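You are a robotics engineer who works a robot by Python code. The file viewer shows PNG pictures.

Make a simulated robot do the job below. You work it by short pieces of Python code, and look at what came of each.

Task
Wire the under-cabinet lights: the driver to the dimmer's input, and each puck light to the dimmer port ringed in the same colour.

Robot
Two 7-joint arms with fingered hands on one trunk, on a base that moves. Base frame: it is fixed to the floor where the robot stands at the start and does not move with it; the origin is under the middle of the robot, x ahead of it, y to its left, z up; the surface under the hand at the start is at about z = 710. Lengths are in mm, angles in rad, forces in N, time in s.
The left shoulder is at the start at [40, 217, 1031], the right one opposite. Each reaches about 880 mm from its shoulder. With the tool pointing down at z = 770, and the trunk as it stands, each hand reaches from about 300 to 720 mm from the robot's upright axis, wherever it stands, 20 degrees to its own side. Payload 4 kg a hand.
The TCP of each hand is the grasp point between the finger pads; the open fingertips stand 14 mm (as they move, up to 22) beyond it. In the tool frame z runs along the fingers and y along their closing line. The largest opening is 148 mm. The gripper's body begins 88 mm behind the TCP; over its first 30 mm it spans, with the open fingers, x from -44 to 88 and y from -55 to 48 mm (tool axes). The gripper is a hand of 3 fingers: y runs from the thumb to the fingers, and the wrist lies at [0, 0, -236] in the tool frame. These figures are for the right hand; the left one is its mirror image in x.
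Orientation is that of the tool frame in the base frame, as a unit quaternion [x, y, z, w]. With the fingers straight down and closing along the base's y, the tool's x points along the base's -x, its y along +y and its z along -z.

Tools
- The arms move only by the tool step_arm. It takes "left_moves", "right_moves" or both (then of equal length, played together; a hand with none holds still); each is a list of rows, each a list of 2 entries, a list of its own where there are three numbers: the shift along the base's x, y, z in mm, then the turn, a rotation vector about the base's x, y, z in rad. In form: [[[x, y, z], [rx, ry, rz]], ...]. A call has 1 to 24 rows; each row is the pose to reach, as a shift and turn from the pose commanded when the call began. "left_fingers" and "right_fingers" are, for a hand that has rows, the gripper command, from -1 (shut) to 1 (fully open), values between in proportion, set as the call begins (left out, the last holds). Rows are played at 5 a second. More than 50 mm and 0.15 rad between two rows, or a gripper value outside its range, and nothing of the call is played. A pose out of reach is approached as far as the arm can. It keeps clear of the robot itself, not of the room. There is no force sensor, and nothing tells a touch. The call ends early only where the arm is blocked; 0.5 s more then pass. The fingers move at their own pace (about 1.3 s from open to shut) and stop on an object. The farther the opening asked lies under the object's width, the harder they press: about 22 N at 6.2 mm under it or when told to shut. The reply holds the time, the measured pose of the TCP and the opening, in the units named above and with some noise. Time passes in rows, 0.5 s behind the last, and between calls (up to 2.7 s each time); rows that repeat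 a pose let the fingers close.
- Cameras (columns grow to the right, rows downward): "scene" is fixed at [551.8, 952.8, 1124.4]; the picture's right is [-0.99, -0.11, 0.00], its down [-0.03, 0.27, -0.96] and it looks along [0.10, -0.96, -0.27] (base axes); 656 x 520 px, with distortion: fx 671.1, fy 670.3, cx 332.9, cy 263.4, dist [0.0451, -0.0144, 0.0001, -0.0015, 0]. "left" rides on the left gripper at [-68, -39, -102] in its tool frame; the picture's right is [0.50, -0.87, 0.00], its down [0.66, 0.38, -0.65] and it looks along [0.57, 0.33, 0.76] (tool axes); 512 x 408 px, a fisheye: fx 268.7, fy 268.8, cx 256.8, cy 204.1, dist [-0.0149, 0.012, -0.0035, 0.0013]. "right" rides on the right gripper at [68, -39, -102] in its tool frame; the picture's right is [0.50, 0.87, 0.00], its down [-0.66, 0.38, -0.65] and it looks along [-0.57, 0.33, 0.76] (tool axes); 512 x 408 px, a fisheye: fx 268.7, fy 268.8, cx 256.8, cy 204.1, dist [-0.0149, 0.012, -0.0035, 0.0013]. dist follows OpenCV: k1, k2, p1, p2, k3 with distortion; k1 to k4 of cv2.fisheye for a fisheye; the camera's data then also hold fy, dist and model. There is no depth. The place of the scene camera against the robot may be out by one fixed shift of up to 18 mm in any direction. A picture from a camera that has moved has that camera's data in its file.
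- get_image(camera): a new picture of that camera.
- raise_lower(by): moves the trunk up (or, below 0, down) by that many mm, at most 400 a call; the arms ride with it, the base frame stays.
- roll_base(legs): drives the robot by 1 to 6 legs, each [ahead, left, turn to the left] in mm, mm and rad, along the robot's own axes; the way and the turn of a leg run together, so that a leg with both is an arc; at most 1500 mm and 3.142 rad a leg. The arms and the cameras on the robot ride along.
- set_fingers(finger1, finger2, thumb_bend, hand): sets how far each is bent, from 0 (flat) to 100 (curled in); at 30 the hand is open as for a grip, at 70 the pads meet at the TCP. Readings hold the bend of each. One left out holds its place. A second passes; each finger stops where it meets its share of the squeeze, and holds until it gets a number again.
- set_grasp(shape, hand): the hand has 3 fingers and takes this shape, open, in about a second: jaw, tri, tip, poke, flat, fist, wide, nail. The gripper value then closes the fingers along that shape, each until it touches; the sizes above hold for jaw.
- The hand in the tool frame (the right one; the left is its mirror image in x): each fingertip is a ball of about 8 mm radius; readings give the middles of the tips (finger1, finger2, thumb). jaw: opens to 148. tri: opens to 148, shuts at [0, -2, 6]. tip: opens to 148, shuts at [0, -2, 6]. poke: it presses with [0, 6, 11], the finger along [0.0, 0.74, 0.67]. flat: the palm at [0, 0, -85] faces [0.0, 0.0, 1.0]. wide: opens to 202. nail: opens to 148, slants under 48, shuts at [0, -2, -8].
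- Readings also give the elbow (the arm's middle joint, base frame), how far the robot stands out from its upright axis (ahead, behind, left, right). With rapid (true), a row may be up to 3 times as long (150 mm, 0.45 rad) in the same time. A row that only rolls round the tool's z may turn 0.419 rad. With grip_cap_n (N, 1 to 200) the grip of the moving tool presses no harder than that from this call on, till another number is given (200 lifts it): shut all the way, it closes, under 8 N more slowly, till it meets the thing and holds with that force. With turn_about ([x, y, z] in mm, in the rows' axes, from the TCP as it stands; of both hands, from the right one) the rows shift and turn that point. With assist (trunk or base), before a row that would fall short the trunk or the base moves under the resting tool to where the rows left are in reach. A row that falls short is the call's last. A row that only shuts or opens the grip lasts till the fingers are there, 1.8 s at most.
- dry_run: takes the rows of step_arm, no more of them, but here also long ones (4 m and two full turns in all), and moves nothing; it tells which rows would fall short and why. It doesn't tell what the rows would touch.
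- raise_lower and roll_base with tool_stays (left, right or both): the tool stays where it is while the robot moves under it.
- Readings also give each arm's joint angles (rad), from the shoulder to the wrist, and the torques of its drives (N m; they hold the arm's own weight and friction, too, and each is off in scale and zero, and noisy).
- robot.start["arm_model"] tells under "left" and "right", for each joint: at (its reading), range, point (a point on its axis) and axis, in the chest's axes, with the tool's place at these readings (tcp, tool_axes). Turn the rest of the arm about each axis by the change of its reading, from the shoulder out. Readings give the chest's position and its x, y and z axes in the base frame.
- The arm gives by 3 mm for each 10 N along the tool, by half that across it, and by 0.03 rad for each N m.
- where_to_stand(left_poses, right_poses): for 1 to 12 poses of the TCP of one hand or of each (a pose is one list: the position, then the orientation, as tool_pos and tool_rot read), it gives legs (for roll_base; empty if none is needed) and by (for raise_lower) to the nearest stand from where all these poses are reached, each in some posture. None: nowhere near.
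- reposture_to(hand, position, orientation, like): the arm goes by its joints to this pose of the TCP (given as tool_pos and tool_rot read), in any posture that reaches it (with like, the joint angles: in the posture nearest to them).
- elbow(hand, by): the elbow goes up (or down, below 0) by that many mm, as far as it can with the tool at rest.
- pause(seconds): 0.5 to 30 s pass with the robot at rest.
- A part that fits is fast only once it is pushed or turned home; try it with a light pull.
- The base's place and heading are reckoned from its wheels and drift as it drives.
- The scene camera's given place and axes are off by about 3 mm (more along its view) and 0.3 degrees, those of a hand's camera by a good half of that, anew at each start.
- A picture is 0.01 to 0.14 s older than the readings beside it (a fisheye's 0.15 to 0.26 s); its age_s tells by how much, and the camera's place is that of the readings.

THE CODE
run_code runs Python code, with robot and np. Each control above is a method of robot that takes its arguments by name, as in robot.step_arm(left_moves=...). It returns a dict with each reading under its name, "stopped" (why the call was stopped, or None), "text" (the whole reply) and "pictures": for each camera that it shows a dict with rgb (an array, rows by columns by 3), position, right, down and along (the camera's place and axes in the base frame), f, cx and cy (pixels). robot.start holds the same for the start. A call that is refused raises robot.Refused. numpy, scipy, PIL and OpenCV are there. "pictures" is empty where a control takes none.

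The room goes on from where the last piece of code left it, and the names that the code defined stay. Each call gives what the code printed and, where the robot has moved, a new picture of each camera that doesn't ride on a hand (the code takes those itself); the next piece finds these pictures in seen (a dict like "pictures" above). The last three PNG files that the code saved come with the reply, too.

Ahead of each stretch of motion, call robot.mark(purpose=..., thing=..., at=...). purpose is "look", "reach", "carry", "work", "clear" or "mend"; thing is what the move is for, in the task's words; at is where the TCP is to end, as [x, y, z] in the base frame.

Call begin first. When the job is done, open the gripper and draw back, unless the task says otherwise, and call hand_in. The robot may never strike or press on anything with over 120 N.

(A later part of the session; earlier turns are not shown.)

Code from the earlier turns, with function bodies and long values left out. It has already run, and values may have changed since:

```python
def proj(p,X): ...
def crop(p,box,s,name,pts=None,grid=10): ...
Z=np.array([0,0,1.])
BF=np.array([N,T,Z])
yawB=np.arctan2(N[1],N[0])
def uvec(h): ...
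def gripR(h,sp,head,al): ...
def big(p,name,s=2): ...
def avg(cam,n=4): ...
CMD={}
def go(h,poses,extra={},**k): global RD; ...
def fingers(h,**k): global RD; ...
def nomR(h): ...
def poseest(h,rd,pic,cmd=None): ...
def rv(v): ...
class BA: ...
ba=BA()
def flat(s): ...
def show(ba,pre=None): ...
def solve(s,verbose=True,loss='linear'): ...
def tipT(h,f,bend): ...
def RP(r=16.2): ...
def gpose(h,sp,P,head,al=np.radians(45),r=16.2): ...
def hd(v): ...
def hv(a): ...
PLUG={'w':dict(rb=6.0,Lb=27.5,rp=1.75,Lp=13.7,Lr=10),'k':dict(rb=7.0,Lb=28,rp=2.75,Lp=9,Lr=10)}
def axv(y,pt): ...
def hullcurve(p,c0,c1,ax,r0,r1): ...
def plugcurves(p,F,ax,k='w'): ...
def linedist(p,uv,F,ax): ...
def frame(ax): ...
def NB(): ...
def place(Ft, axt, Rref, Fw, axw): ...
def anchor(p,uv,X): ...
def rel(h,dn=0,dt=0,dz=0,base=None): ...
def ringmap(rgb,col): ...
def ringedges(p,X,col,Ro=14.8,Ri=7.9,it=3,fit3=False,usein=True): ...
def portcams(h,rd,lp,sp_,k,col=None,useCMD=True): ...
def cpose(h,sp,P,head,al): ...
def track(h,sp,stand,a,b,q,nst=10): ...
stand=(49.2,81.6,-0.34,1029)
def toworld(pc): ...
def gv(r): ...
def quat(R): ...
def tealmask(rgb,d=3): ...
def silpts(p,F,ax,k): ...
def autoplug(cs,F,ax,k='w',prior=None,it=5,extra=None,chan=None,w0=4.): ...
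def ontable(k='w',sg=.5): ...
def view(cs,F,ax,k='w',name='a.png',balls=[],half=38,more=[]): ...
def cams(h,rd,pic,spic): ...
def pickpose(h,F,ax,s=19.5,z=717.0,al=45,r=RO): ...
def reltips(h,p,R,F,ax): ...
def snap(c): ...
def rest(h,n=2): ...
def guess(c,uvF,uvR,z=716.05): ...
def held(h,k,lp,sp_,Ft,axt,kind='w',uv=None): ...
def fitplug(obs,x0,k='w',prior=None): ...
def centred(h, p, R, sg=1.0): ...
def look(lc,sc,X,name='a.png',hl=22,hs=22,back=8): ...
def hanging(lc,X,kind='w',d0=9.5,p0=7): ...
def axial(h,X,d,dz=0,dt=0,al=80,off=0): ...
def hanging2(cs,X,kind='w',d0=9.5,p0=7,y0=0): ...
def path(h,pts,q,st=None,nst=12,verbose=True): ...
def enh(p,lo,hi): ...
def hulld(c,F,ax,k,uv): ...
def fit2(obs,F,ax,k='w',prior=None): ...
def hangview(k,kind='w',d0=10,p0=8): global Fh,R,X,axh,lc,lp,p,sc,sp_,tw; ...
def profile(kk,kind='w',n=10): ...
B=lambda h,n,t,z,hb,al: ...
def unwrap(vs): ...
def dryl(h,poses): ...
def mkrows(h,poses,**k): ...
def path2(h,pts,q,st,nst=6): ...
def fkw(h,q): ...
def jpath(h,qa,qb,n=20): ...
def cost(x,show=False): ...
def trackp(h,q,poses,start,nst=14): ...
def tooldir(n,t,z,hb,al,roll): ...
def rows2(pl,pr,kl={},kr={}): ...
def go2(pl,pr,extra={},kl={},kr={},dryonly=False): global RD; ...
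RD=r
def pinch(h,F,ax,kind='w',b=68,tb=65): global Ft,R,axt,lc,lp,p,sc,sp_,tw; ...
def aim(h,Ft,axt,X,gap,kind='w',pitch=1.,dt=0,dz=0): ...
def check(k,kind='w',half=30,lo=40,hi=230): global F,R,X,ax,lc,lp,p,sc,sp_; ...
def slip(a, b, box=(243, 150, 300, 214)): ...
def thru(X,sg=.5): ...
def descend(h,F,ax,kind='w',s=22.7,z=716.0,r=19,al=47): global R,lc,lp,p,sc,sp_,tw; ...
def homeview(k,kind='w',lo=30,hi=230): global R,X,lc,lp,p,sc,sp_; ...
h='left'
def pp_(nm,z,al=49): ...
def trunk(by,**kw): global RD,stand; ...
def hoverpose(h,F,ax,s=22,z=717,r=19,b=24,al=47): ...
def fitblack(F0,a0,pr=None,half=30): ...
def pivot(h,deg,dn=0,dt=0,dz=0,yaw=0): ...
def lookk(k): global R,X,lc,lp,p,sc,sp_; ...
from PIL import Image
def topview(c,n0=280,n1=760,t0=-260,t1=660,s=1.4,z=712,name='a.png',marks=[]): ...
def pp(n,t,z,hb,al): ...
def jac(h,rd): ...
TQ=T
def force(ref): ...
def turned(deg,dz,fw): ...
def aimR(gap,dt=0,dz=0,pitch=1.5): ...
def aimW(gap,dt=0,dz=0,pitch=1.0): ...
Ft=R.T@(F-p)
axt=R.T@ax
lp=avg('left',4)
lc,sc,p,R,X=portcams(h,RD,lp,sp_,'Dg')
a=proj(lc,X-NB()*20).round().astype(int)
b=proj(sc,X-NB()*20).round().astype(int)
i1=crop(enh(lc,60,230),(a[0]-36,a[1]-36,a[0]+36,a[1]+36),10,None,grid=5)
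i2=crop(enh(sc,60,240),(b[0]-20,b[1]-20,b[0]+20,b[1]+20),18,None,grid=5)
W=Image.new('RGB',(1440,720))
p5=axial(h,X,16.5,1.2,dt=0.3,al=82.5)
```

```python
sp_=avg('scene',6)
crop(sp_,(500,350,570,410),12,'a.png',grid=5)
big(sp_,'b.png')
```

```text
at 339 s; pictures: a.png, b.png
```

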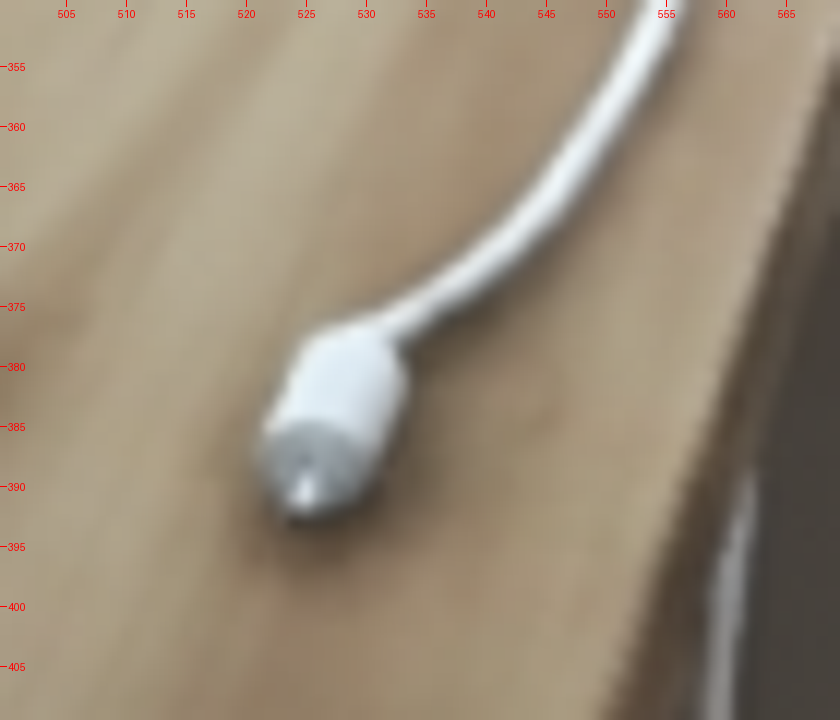

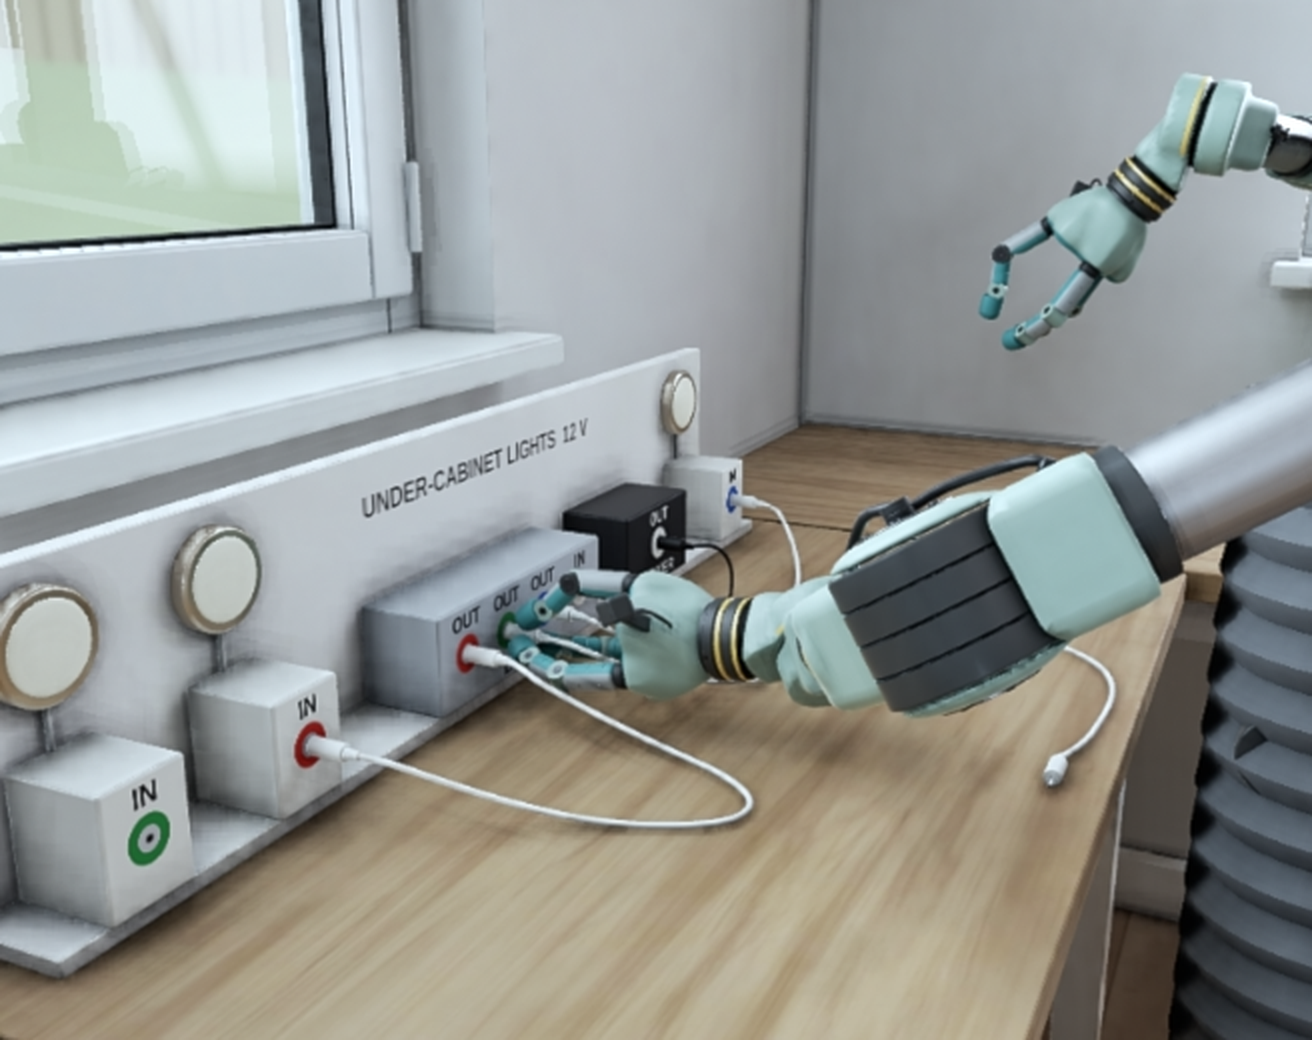

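```python
sc=cams(h,RD,lp,sp_)[1]
F2,ax2=guess(sc,(525.5,388),(529,380))
print(BF@F2,np.degrees(hd(BF@ax2)))
F2,ax2=autoplug([sc],F2,ax2,k='w',prior=ontable('w',.3))
view([sc],F2,ax2,k='w',half=30)
print(stand)
print([j['range'] for j in robot.start['arm_model']['left']['joints']] if 'joints' in robot.start['arm_model']['left'] else robot.start['arm_model']['left'])
```

```text
[331.18 218.05 716.05] 90.3523039773464
F [331.22 217.82 716.06] yawB 90.2 pitch 0.0 sd [0.36 0.91 0.3 ] [1.06 0.53] n [29] rms 0.25
box (505, 363, 547, 405) 17
(49.2, 81.6, -0.34, 1079)
{'at': [2.04204, 0.7456, -1.55596, 1.96786, -1.87291, 2.15967, -1.05941], 'range': [[-1.15192, 2.96706], [-0.40143, 2.56563], [-2.56563, 2.56563], [0.03491, 2.51327], [-2.86234, 2.86234], [-2.86234, 2.86234], [-3.00197, 3.00197]], 'point': [[35.6, 146.0, 1.0], [35.6, 216.2, 1.1], [107.2, 290.5, 37.9], [292.1, 441.8, 133.7], [343.5, 368.5, 161.8], [399.7, 191.0, 193.5], [400.1, 191.0, 138.5]], 'axis': [[0.0, -1.0, -0.0004], [-0.4579, -0.0003, 0.889], [-0.6532, -0.6782, -0.3367], [0.4667, -0.0105, -0.8843], [-0.2973, 0.9399, -0.1681], [0.4197, 0.755, 0.5038], [-0.0076, -0.0005, 1.0]], 'slides': [False, False, False, False, False, False, False], 'tcp': [401.5, 191.1, -42.1], 'tool_axes': [[-1.0, -0.0004, -0.0076], [-0.0004, 1.0, 0.0005], [0.0076, 0.0005, -1.0]]}
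at 339 s; pictures: a.png
```

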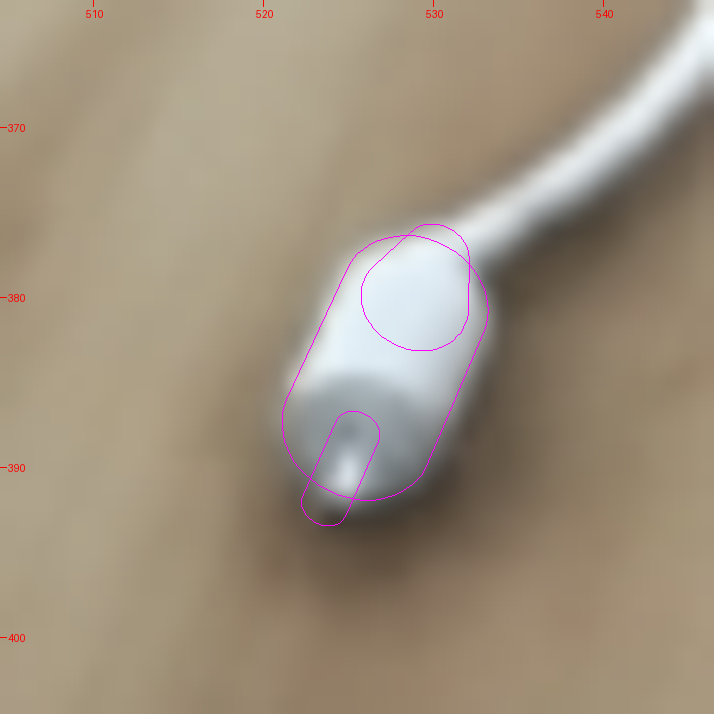

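```python
F2=BF.T@np.array([331.2,217.8,716.05]); ax2=hv(np.radians(91.5)+yawB)
wd=[axial(h,X,21.5,0,dt=0.3,al=82.5),axial(h,X,38,0,al=80),axial(h,X,64,18,al=68)]
way=[B(h,640,240,840,5,52),B(h,520,230,850,35,45),B(h,400,205,820,70,45),B(h,340,180,775,88,45),hoverpose(h,F2,ax2,s=22,z=717,r=19,b=26,al=45)]
r=dryl(h,wd+way); print(r['text'])
pk=pickpose(h,F2,ax2,s=20.3,z=716,r=18.8,al=45)
car=[(pk[0]+Z*30,pk[1]),B(h,420,300,800,65,45),B(h,560,480,800,25,45),B(h,690,600,765,0,45),B(h,722,600,765,0,45)]
r=dryl(h,wd+way+[pk]+car); print(r['text'])
q=np.array(RD[h+'_joint angles'])
q1,ms=path2(h,[(725,240,762,0,82),(680,240,780,0,68),(640,240,840,5,52),(520,230,850,35,45),(400,205,820,70,45),(340,180,775,88,45),(331,198,716,92,45)],q,stand); print(q1.round(2),ms)
```

```text
every row is in reach
every row is in reach
left fingertips at the last pose, as now bent (base frame): [[363.0, 64.0, 737.0], [378.0, 55.0, 735.0], [377.0, 71.0, 749.0]]
every row is in reach
every row is in reach
left fingertips at the last pose, as now bent (base frame): [[886.0, 336.0, 766.0], [877.0, 322.0, 764.0], [893.0, 322.0, 778.0]]
[ 1.46 -0.05 -2.11  1.88  2.46 -2.28  1.28] [np.float64(0.71), np.float64(0.54), np.float64(0.38), np.float64(0.38), np.float64(0.28), np.float64(0.29)]
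at 339 s; pictures: scene
```

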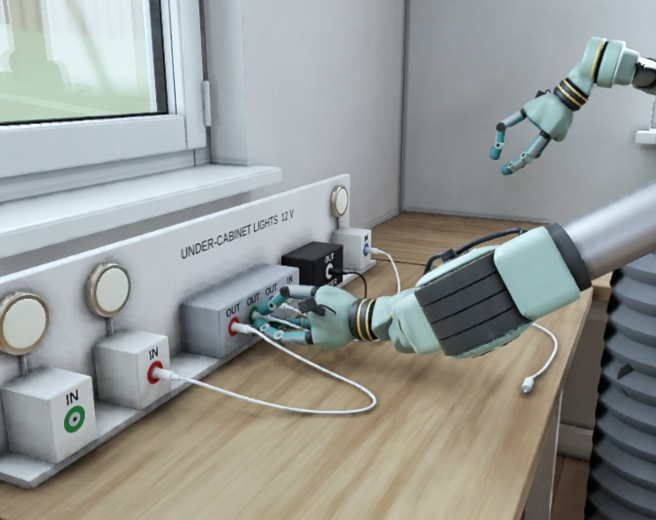

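```python
robot.mark(purpose='clear',thing="green puck light's plug at the dimmer",at=[float(x) for x in way[0][0]])
go(h,wd+[way[0]],extra={h+'_fingers':gv(21)},vmax=[2,10,20,35])
lp,sp_=rest(h); lp=avg(h,3); sp_=avg('scene',6)
lc,sc,p,R,X=portcams(h,RD,lp,sp_,'Dg')
view([lc,sc],X,NB(),k='w',half=36); profile('Dg','w'); big(lp,'b.png')
```

```text
left stopped None pos [683.6  13.5 849.8] err(n,t,z) [ 0.16 -1.05 -0.51] roterr [ 3.04  3.93 -6.76] q [1.306, 0.592, -1.499, 1.984, 1.0, -1.812, -1.08] bend [63.0, 63.0, 63.0]
ring [256.17 104.95] [14.58  7.32] 116 0.39
cam shift [-0.    0.08 -0.03]
box (212, 73, 286, 147) 9
box (236, 293, 280, 337) 16
Dg [(-4, 59), (-3, 51), (-2, 61), (-1, 81), (0, 103), (1, 122), (2, 133), (3, 142), (4, 150), (5, 156), (22, 214), (23, 214), (24, 215), (25, 215), (26, 208), (27, 190), (28, 182), (29, 199), (30, 213), (31, 213), (32, 211)]
at 343 s; pictures: scene, a.png, b.png
```

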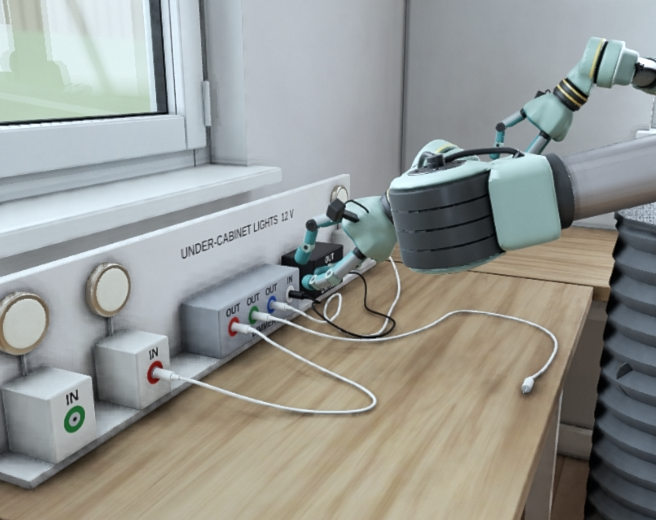

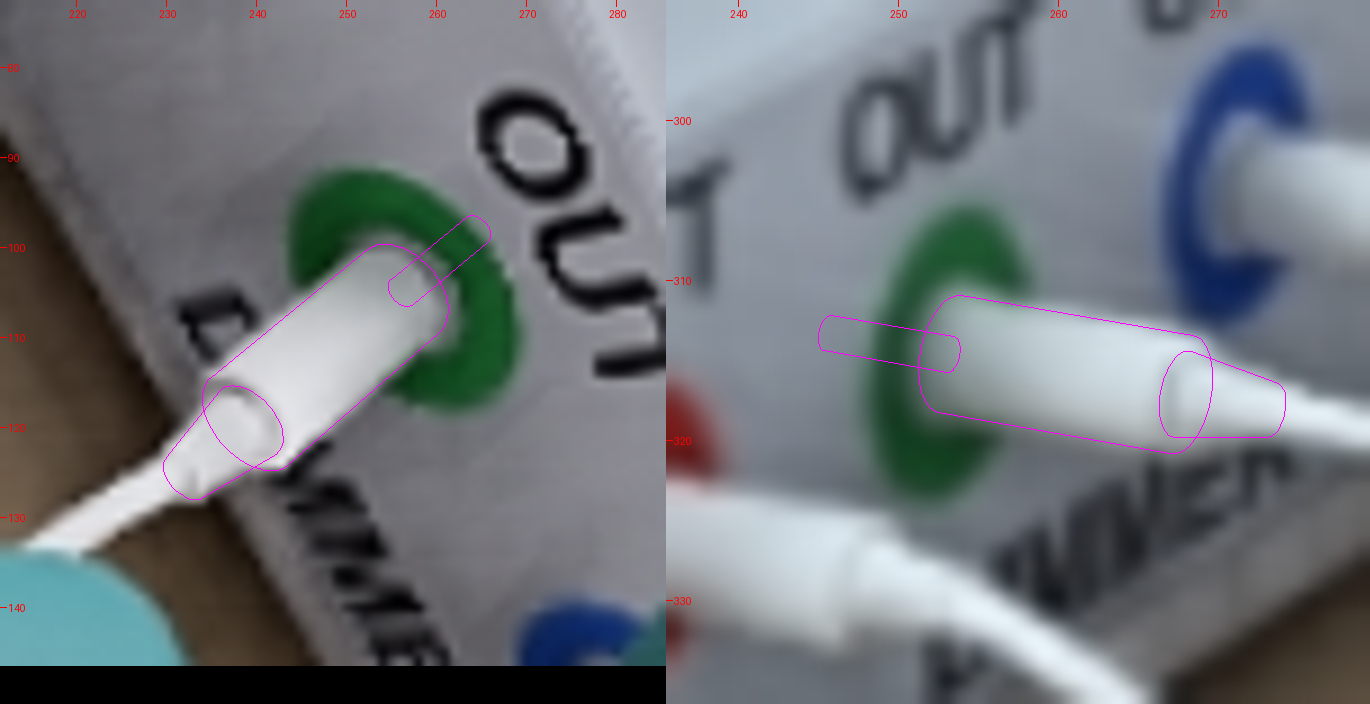

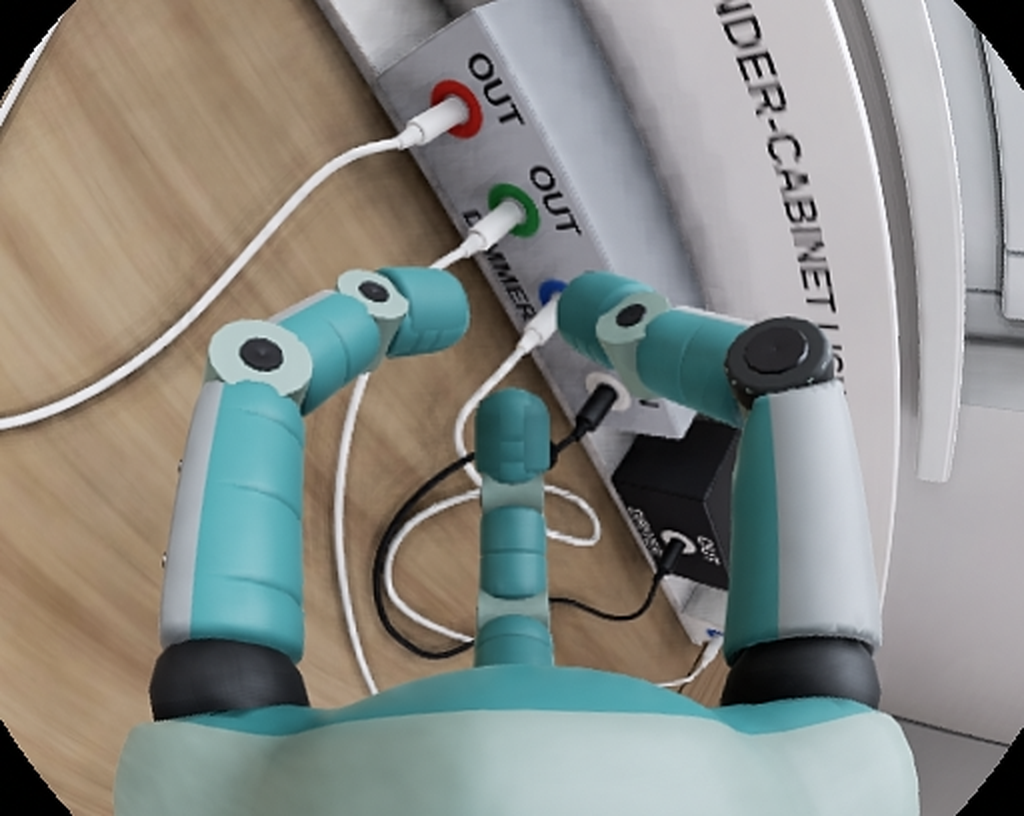

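```python
sc=cams(h,RD,lp,sp_)[1]
F2,ax2=autoplug([sc],F2,ax2,k='w',prior=ontable('w',.3))
F2[2]=716.05; ax2=hv(hd(ax2)+np.radians(1))
hv_=hoverpose(h,F2,ax2,s=22,z=717,r=19,b=26,al=45)
way2=[B(h,520,230,850,35,45),B(h,400,200,815,72,45),B(h,338,172,765,89,45),hv_]
dryl(h,way2)
robot.mark(purpose='reach',thing="the green lead's free plug",at=[float(x) for x in hv_[0]])
go(h,way2,extra={h+'_fingers':gv(19),'grip_cap_n':14},vmax=[40,40,30,14])
lp,sp_=rest(h); lp=avg(h,3); lc,sc,p,R=cams(h,RD,lp,sp_)
F,ax=autoplug([lc],F2,ax2,k='w',prior=ontable('w',.3))
view([lc,sc],F,ax,k='w'); big(lp,'b.png')
```

```text
F [330.58 218.5  716.06] yawB 92.4 pitch -0.1 sd [0.4  0.97 0.3 ] [1.13 0.55] n [29] rms 0.46
every row is in reach
left stopped None pos [374.1  60.  747.4] err(n,t,z) [ 0.36 -0.23  1.06] roterr [ 4.21  1.66 -0.99] q [1.613, -0.178, -2.206, 1.847, 2.466, -2.019, 1.11] bend [64.0, 64.0, 64.0]
F [331.89 217.96 716.  ] yawB 91.4 pitch -0.1 sd [0.31 0.22 0.3 ] [0.98 0.6 ] n [24] rms 0.6
box (192, 85, 312, 205) 6
box (500, 358, 552, 410) 13
at 347 s; pictures: scene, a.png, b.png
```

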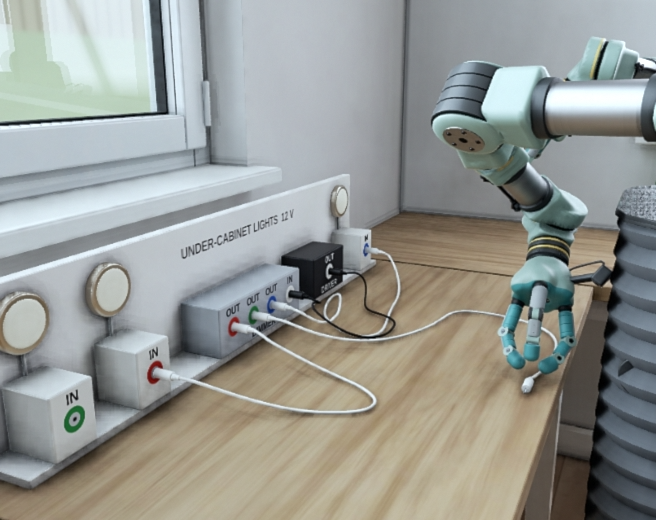

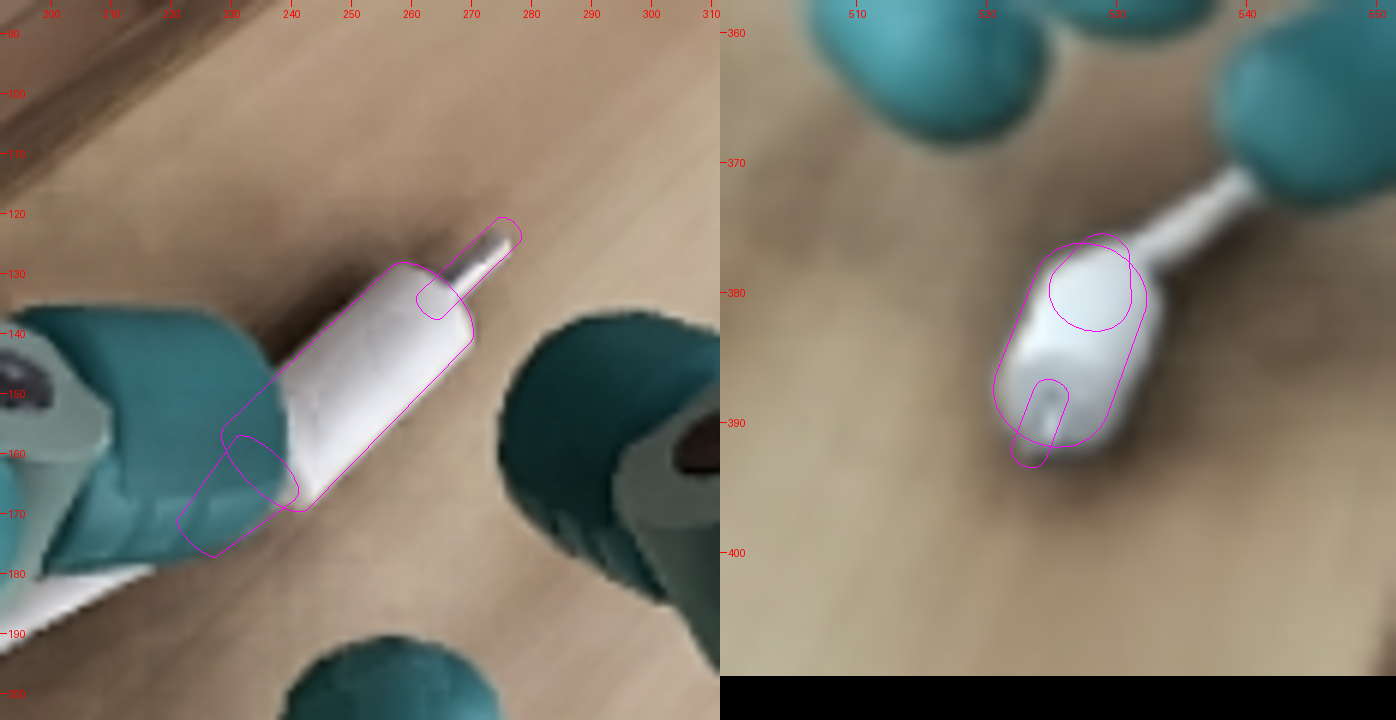

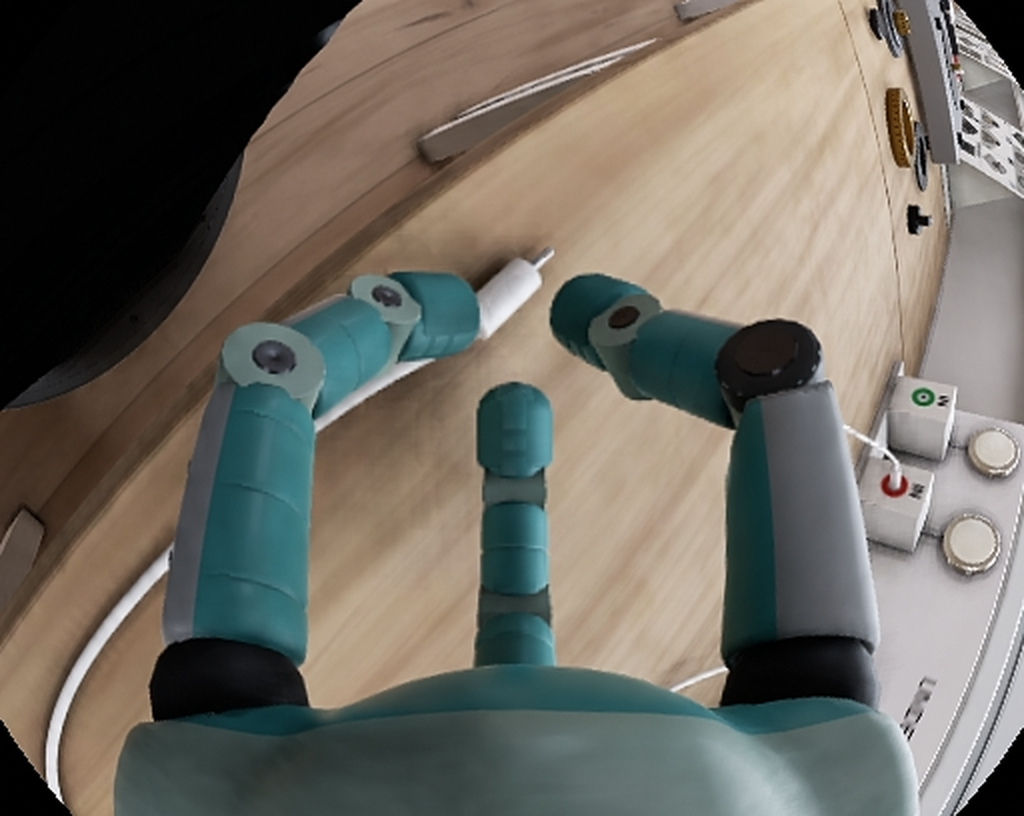

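```python
F[2]=716.05; ax=hv(hd(ax))
robot.mark(purpose='reach',thing="the green lead's free plug",at=[float(x) for x in pickpose(h,F,ax,s=20.3,z=716.0,r=18.8,al=45)[0]])
F,ax=descend(h,F,ax,'w',s=20.3,z=716.0,r=18.8,al=45)
```

```text
left stopped None pos [379.6  79.4 728.2] err(n,t,z) [-0.41  0.49  1.31] roterr [ 4.46 -1.4   2.65] q [1.573, -0.143, -2.243, 1.88, 2.384, -2.007, 1.108] bend [65.0, 65.0, 64.0]
F [331.93 218.27 715.91] yawB 91.5 pitch -0.0 sd [0.32 0.16 0.33] [1.08 0.57] n [22] rms 0.68
tips rel [[-19.1, 16.9, 2.6], [-20.3, -15.7, 2.2], [0.4, 0.2, 22.3]]
box (181, 99, 321, 239) 5
box (500, 359, 552, 411) 13
at 348 s; pictures: scene, c.png
```

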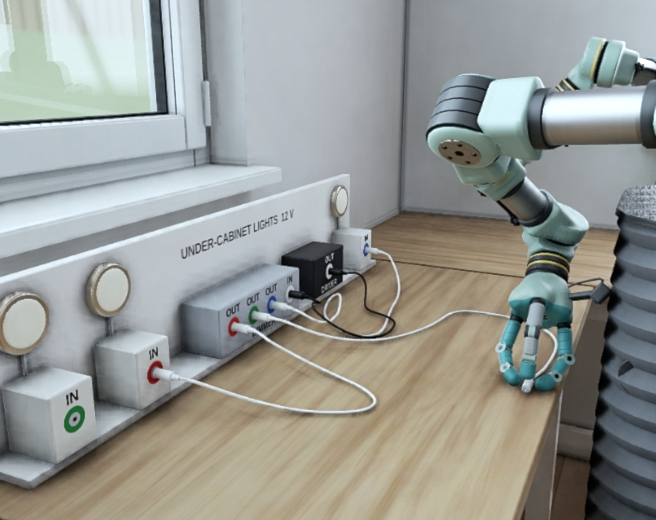

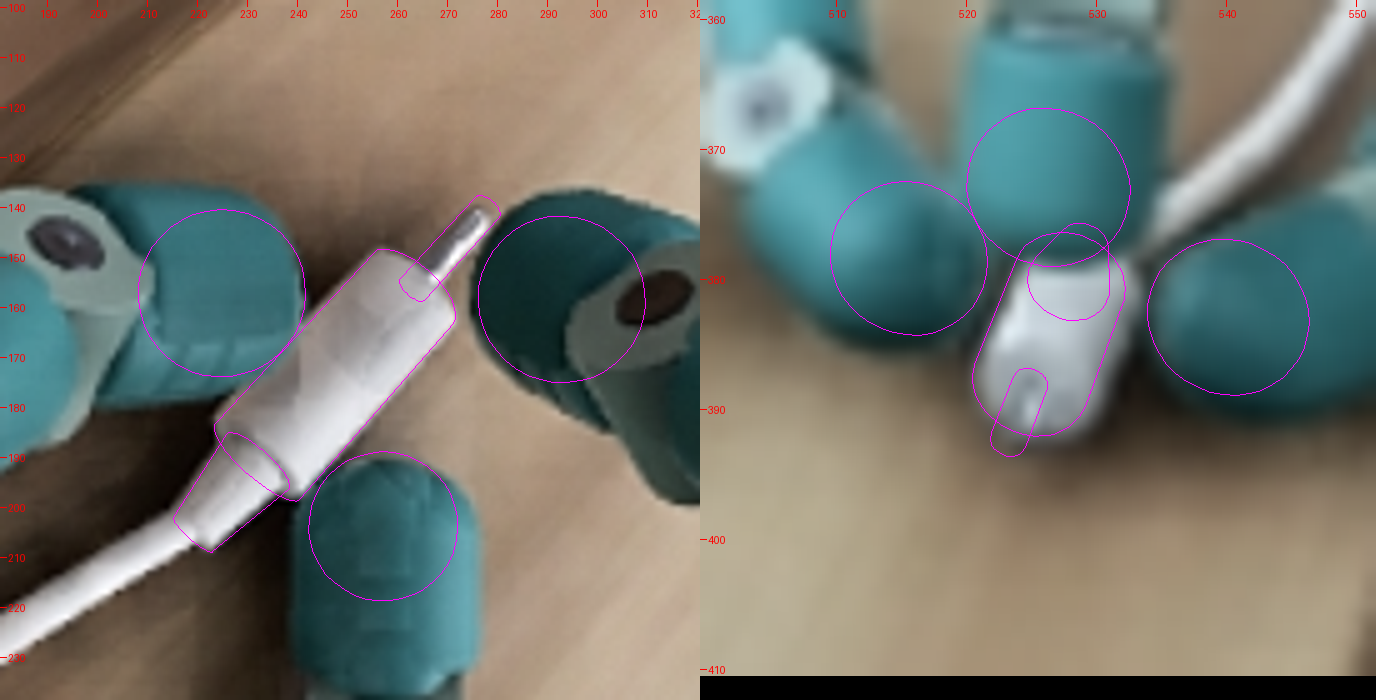

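```python
F,ax=pinch(h,F,ax,'w',b=68.5,tb=65.3)
```

```text
[67.0, 67.0, 65.0] [[-10.8, 6.0, 7.6], [12.2, 6.2, 7.2], [-0.1, -16.1, 6.1]] None
F [332.26 219.84 716.17] yawB 93.2 pitch 0.0 sd [0.56 0.51 0.51] [3.51 0.57] n [7] rms 0.61
tips rel [[-17.8, 11.8, 2.1], [-18.9, -11.2, 2.2], [-3.6, 0.6, 18.8]]
box (184, 97, 324, 237) 5
box (499, 359, 551, 411) 13
[ 0.43 -5.34 21.94] [-0.03 -0.71  0.71]
at 349 s; pictures: scene, a.png
```

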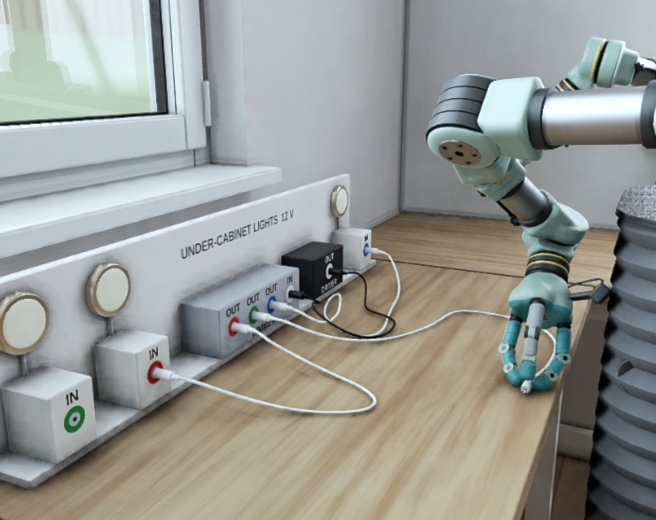

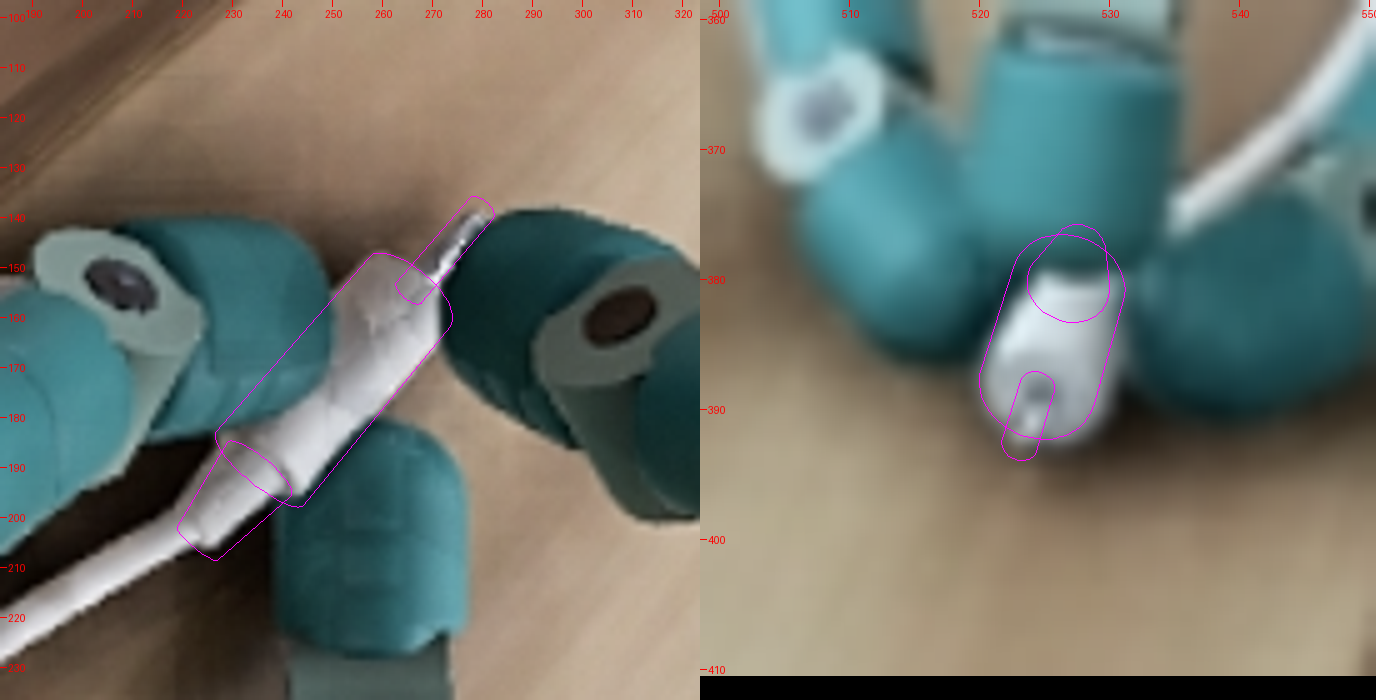

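```python
fingers(h,finger1=68.8,finger2=68.8,thumb_bend=65.3)
up=(CMD[h][0]+Z*16,CMD[h][1])
robot.mark(purpose='carry',thing="the green lead's free plug",at=[float(x) for x in up[0]])
go(h,[up],vmax=6)
lp,sp_=rest(h); lp=avg(h,3); lc,sc,p,R=cams(h,RD,lp,sp_)
F=p+R@Ft; ax=R@axt
view([lc,sc],F,ax,k='w'); print(RD[h+'_fingertips'])
```

```text
[68.0, 67.0, 65.0] [[-10.9, 4.9, 5.7], [11.0, 4.8, 6.1], [-0.1, -16.1, 6.1]] None
left stopped None pos [380.2  78.  742.6] err(n,t,z) [ 0.62 -0.63 -0.29] roterr [ 4.46 -1.4   2.65] q [1.613, -0.143, -2.231, 1.906, 2.412, -2.0, 1.108] bend [68.0, 67.0, 65.0]
box (184, 97, 324, 237) 5
box (500, 348, 552, 400) 13
[[-11.3, 4.9, 6.5], [11.0, 4.8, 6.1], [-0.1, -16.1, 6.1]]
at 352 s; pictures: scene, a.png
```

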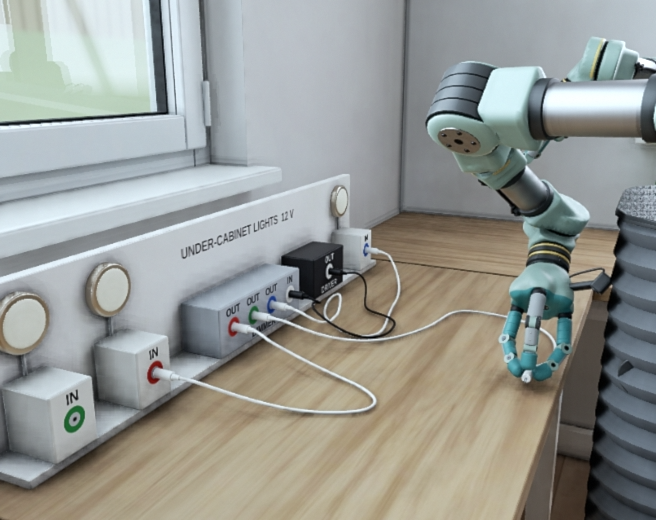

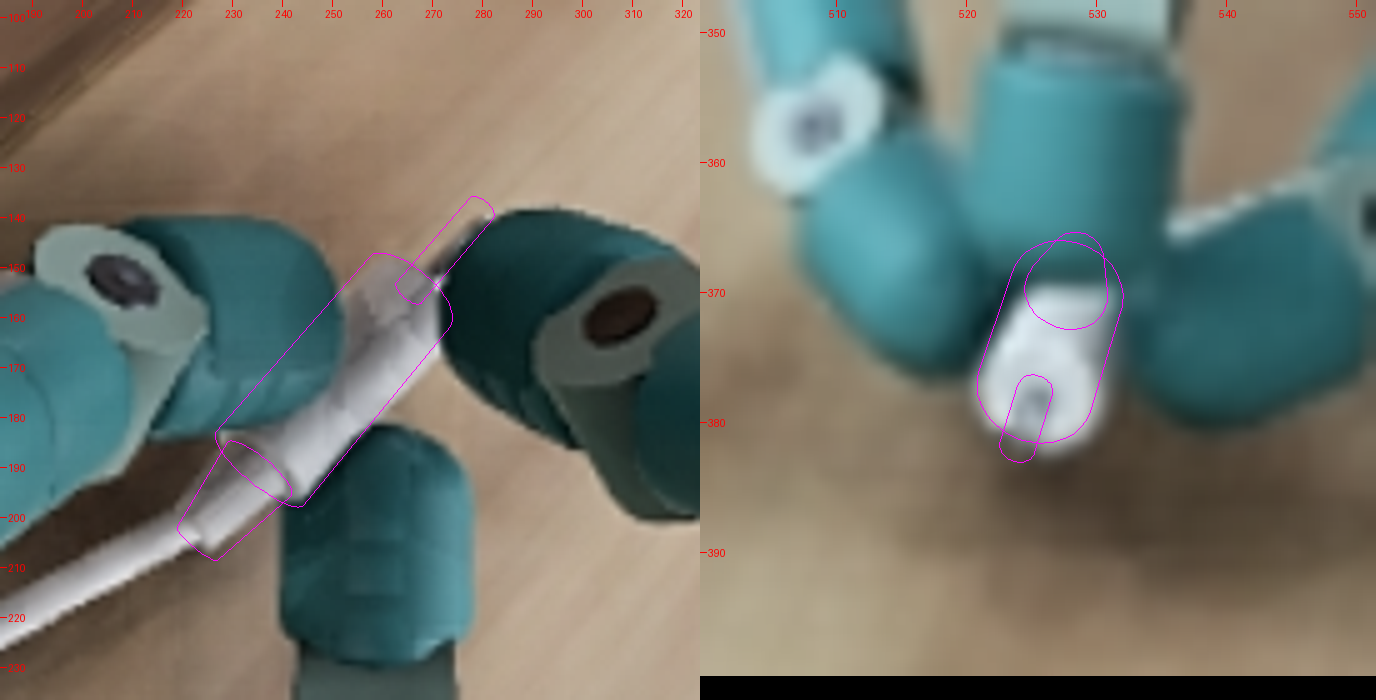

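```python
F,ax=autoplug([lc,sc],F,ax,k='w',prior=centred(h,p,R))
Ft=R.T@(F-p); axt=R.T@ax; print(Ft,axt)
k='Pg'; X=ba.point(k); print(BF@X)
Rref=gripR(h,'thumb',hd(NB()),np.radians(45))
tg=aimW(12); t0=aimW(45,dz=4)
car=[B(h,345,245,765,82,45),B(h,410,345,778,60,45),B(h,520,490,780,32,45),B(h,615,580,775,8,45),t0,tg]
r=dryl(h,car+[axial(h,X,33,8,al=58),axial(h,X,46,-8.3,al=78),axial(h,X,20,-2,al=82)])
print(len(mkrows(h,car,vmax=[25,35,35,35,25,12])))
```

```text
F [330.25 231.27 736.53] yawB 94.3 pitch 6.1 sd [0.75 4.63 2.18] [1.86 5.29] n [5, 7] rms 0.5
[ -1.37 -17.11  26.89] [-0.05 -0.78  0.63]
[743.35 600.73 761.93]
every row is in reach
22
at 352 s; pictures: scene
```

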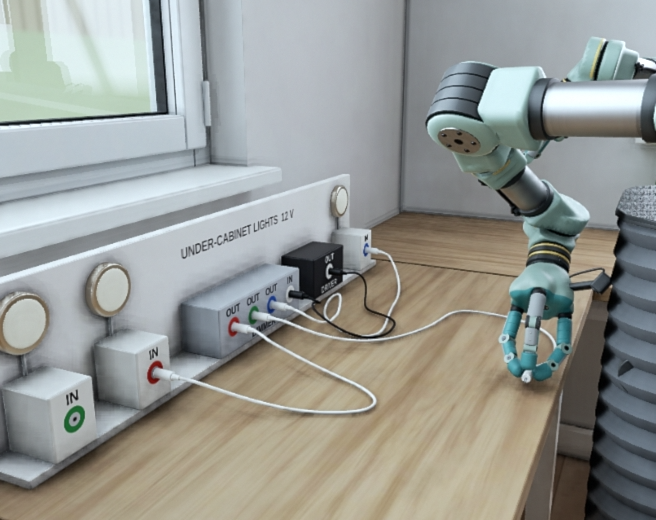

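```python
Ft=np.array([0.6,-5.1,21.9]); axt=np.array([0,-0.707,0.707])
tg=aimW(12); t0=aimW(45,dz=4)
car=[B(h,345,245,765,82,45),B(h,410,345,778,60,45),B(h,520,490,780,32,45),B(h,615,580,775,8,45),t0,tg]
robot.mark(purpose='carry',thing="the green lead's plug to the green puck light's port",at=[float(x) for x in tg[0]])
go(h,car,vmax=[25,35,35,35,25,12])
check(k)
```

```text
left stopped None pos [857.9 337.3 772.4] err(n,t,z) [-0.14  1.02 -0.82] roterr [-2.74  1.44 -1.24] q [1.628, 1.0, -2.201, 1.225, 1.478, -0.304, -2.552] bend [68.0, 67.0, 65.0]
ring [293.3 130.2] [14.75  7.6 ] 94 0.09
cam shift [ 0.99  1.87 -0.33]
tip-port [-11.31   2.22  -0.66]
box (198, 113, 308, 223) 6
box (72, 402, 122, 452) 14
b boxes [256 109] 12 [ 63 403] 20
at 357 s; pictures: scene, a.png, b.png
```

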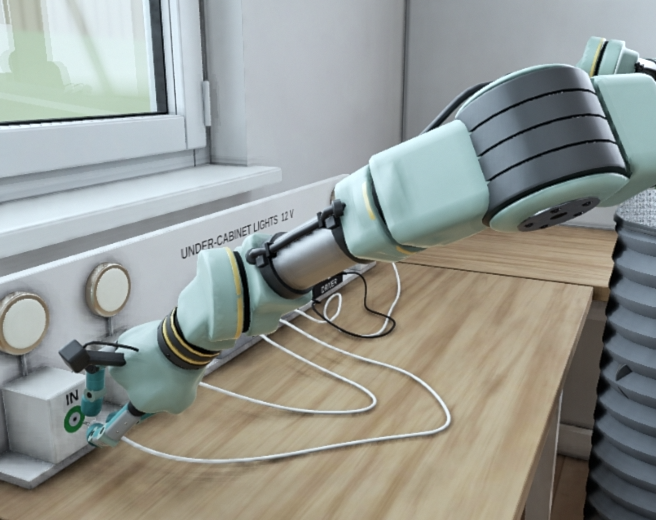

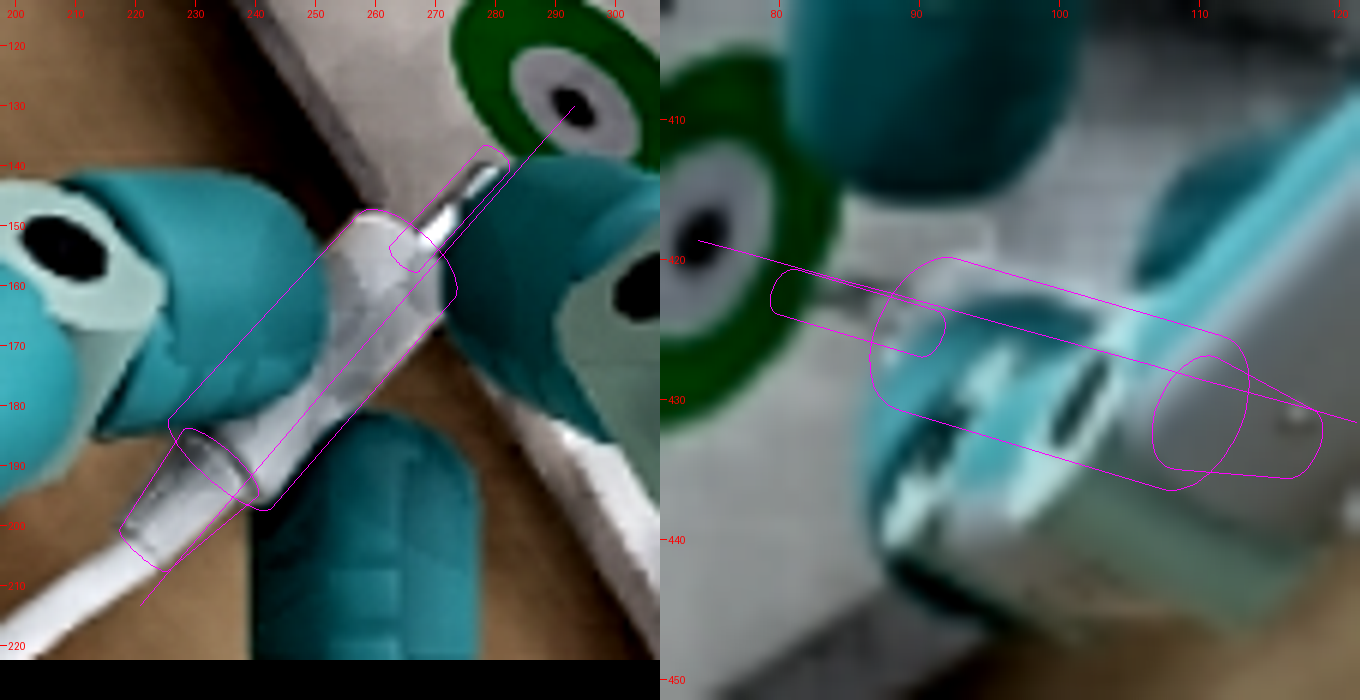

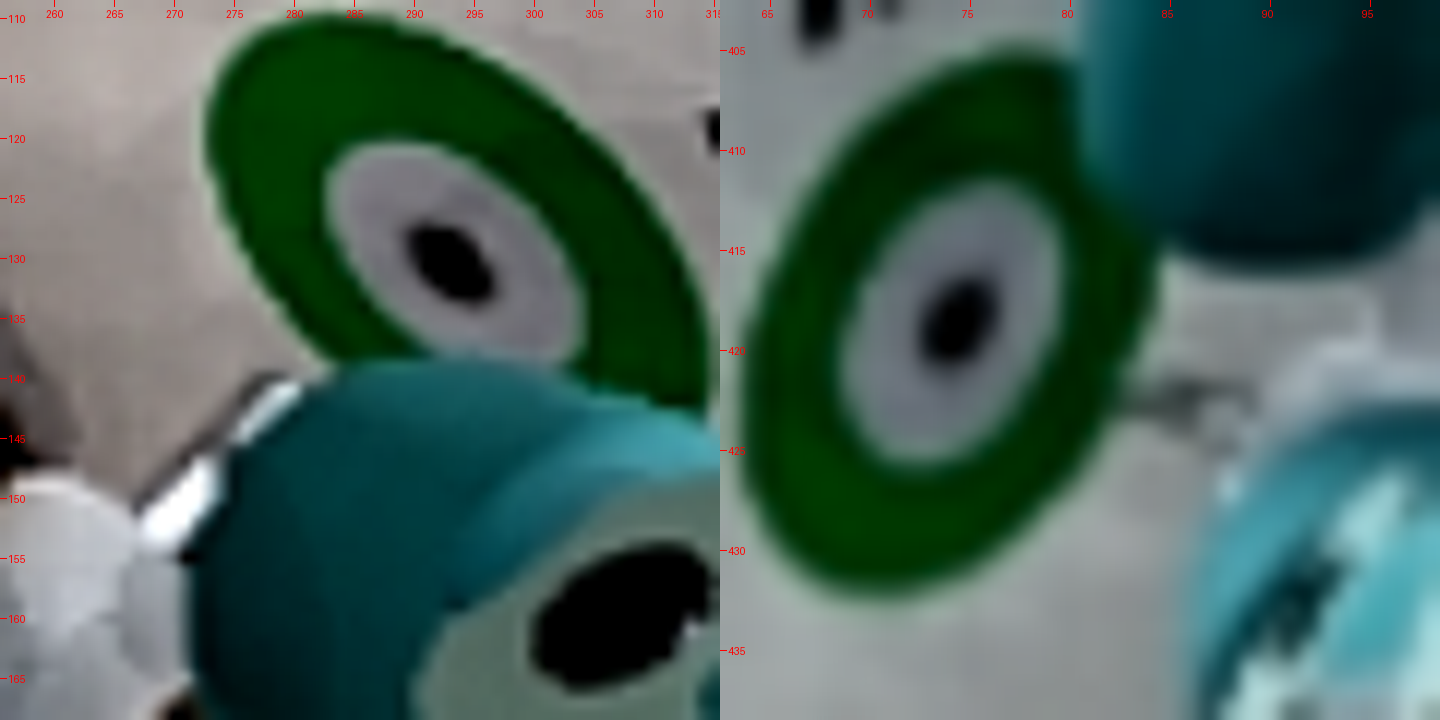

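```python
sp_=avg('scene',10); lc,sc,p,R,X=portcams(h,RD,lp,sp_,k)
def chan(c,ch,lo,hi):
    c2=dict(c); g=np.clip((c['rgb'][...,ch].astype(float)-lo)/(hi-lo),0,1)*255; c2['rgb']=np.repeat(g[...,None],3,2).astype(np.uint8); return c2
i1=crop(enh(lc,0,255),(250,130,290,170),18,None,grid=5); i2=crop(chan(sc,2,20,200),(70,409,100,439),24,None,grid=5)
W=Image.new('RGB',(1440,720)); W.paste(i1,(0,0)); W.paste(i2,(720,0)); W.save('a.png')
i1=crop(enh(lc,30,240),(208,165,268,225),12,None,grid=5); i2=crop(enh(sc,0,220),(70,409,100,439),24,None,grid=5)
W=Image.new('RGB',(1440,720)); W.paste(i1,(0,0)); W.paste(i2,(720,0)); W.save('b.png')
print(PLUG)
```

```text
ring [293.3 130.2] [14.75  7.6 ] 94 0.09
cam shift [ 0.99  1.87 -0.33]
{'w': {'rb': 5.75, 'Lb': 26, 'rp': 1.75, 'Lp': 14, 'Lr': 10}, 'k': {'rb': 6.5, 'Lb': 26, 'rp': 2.75, 'Lp': 9, 'Lr': 10}}
at 357 s; pictures: a.png, b.png
```

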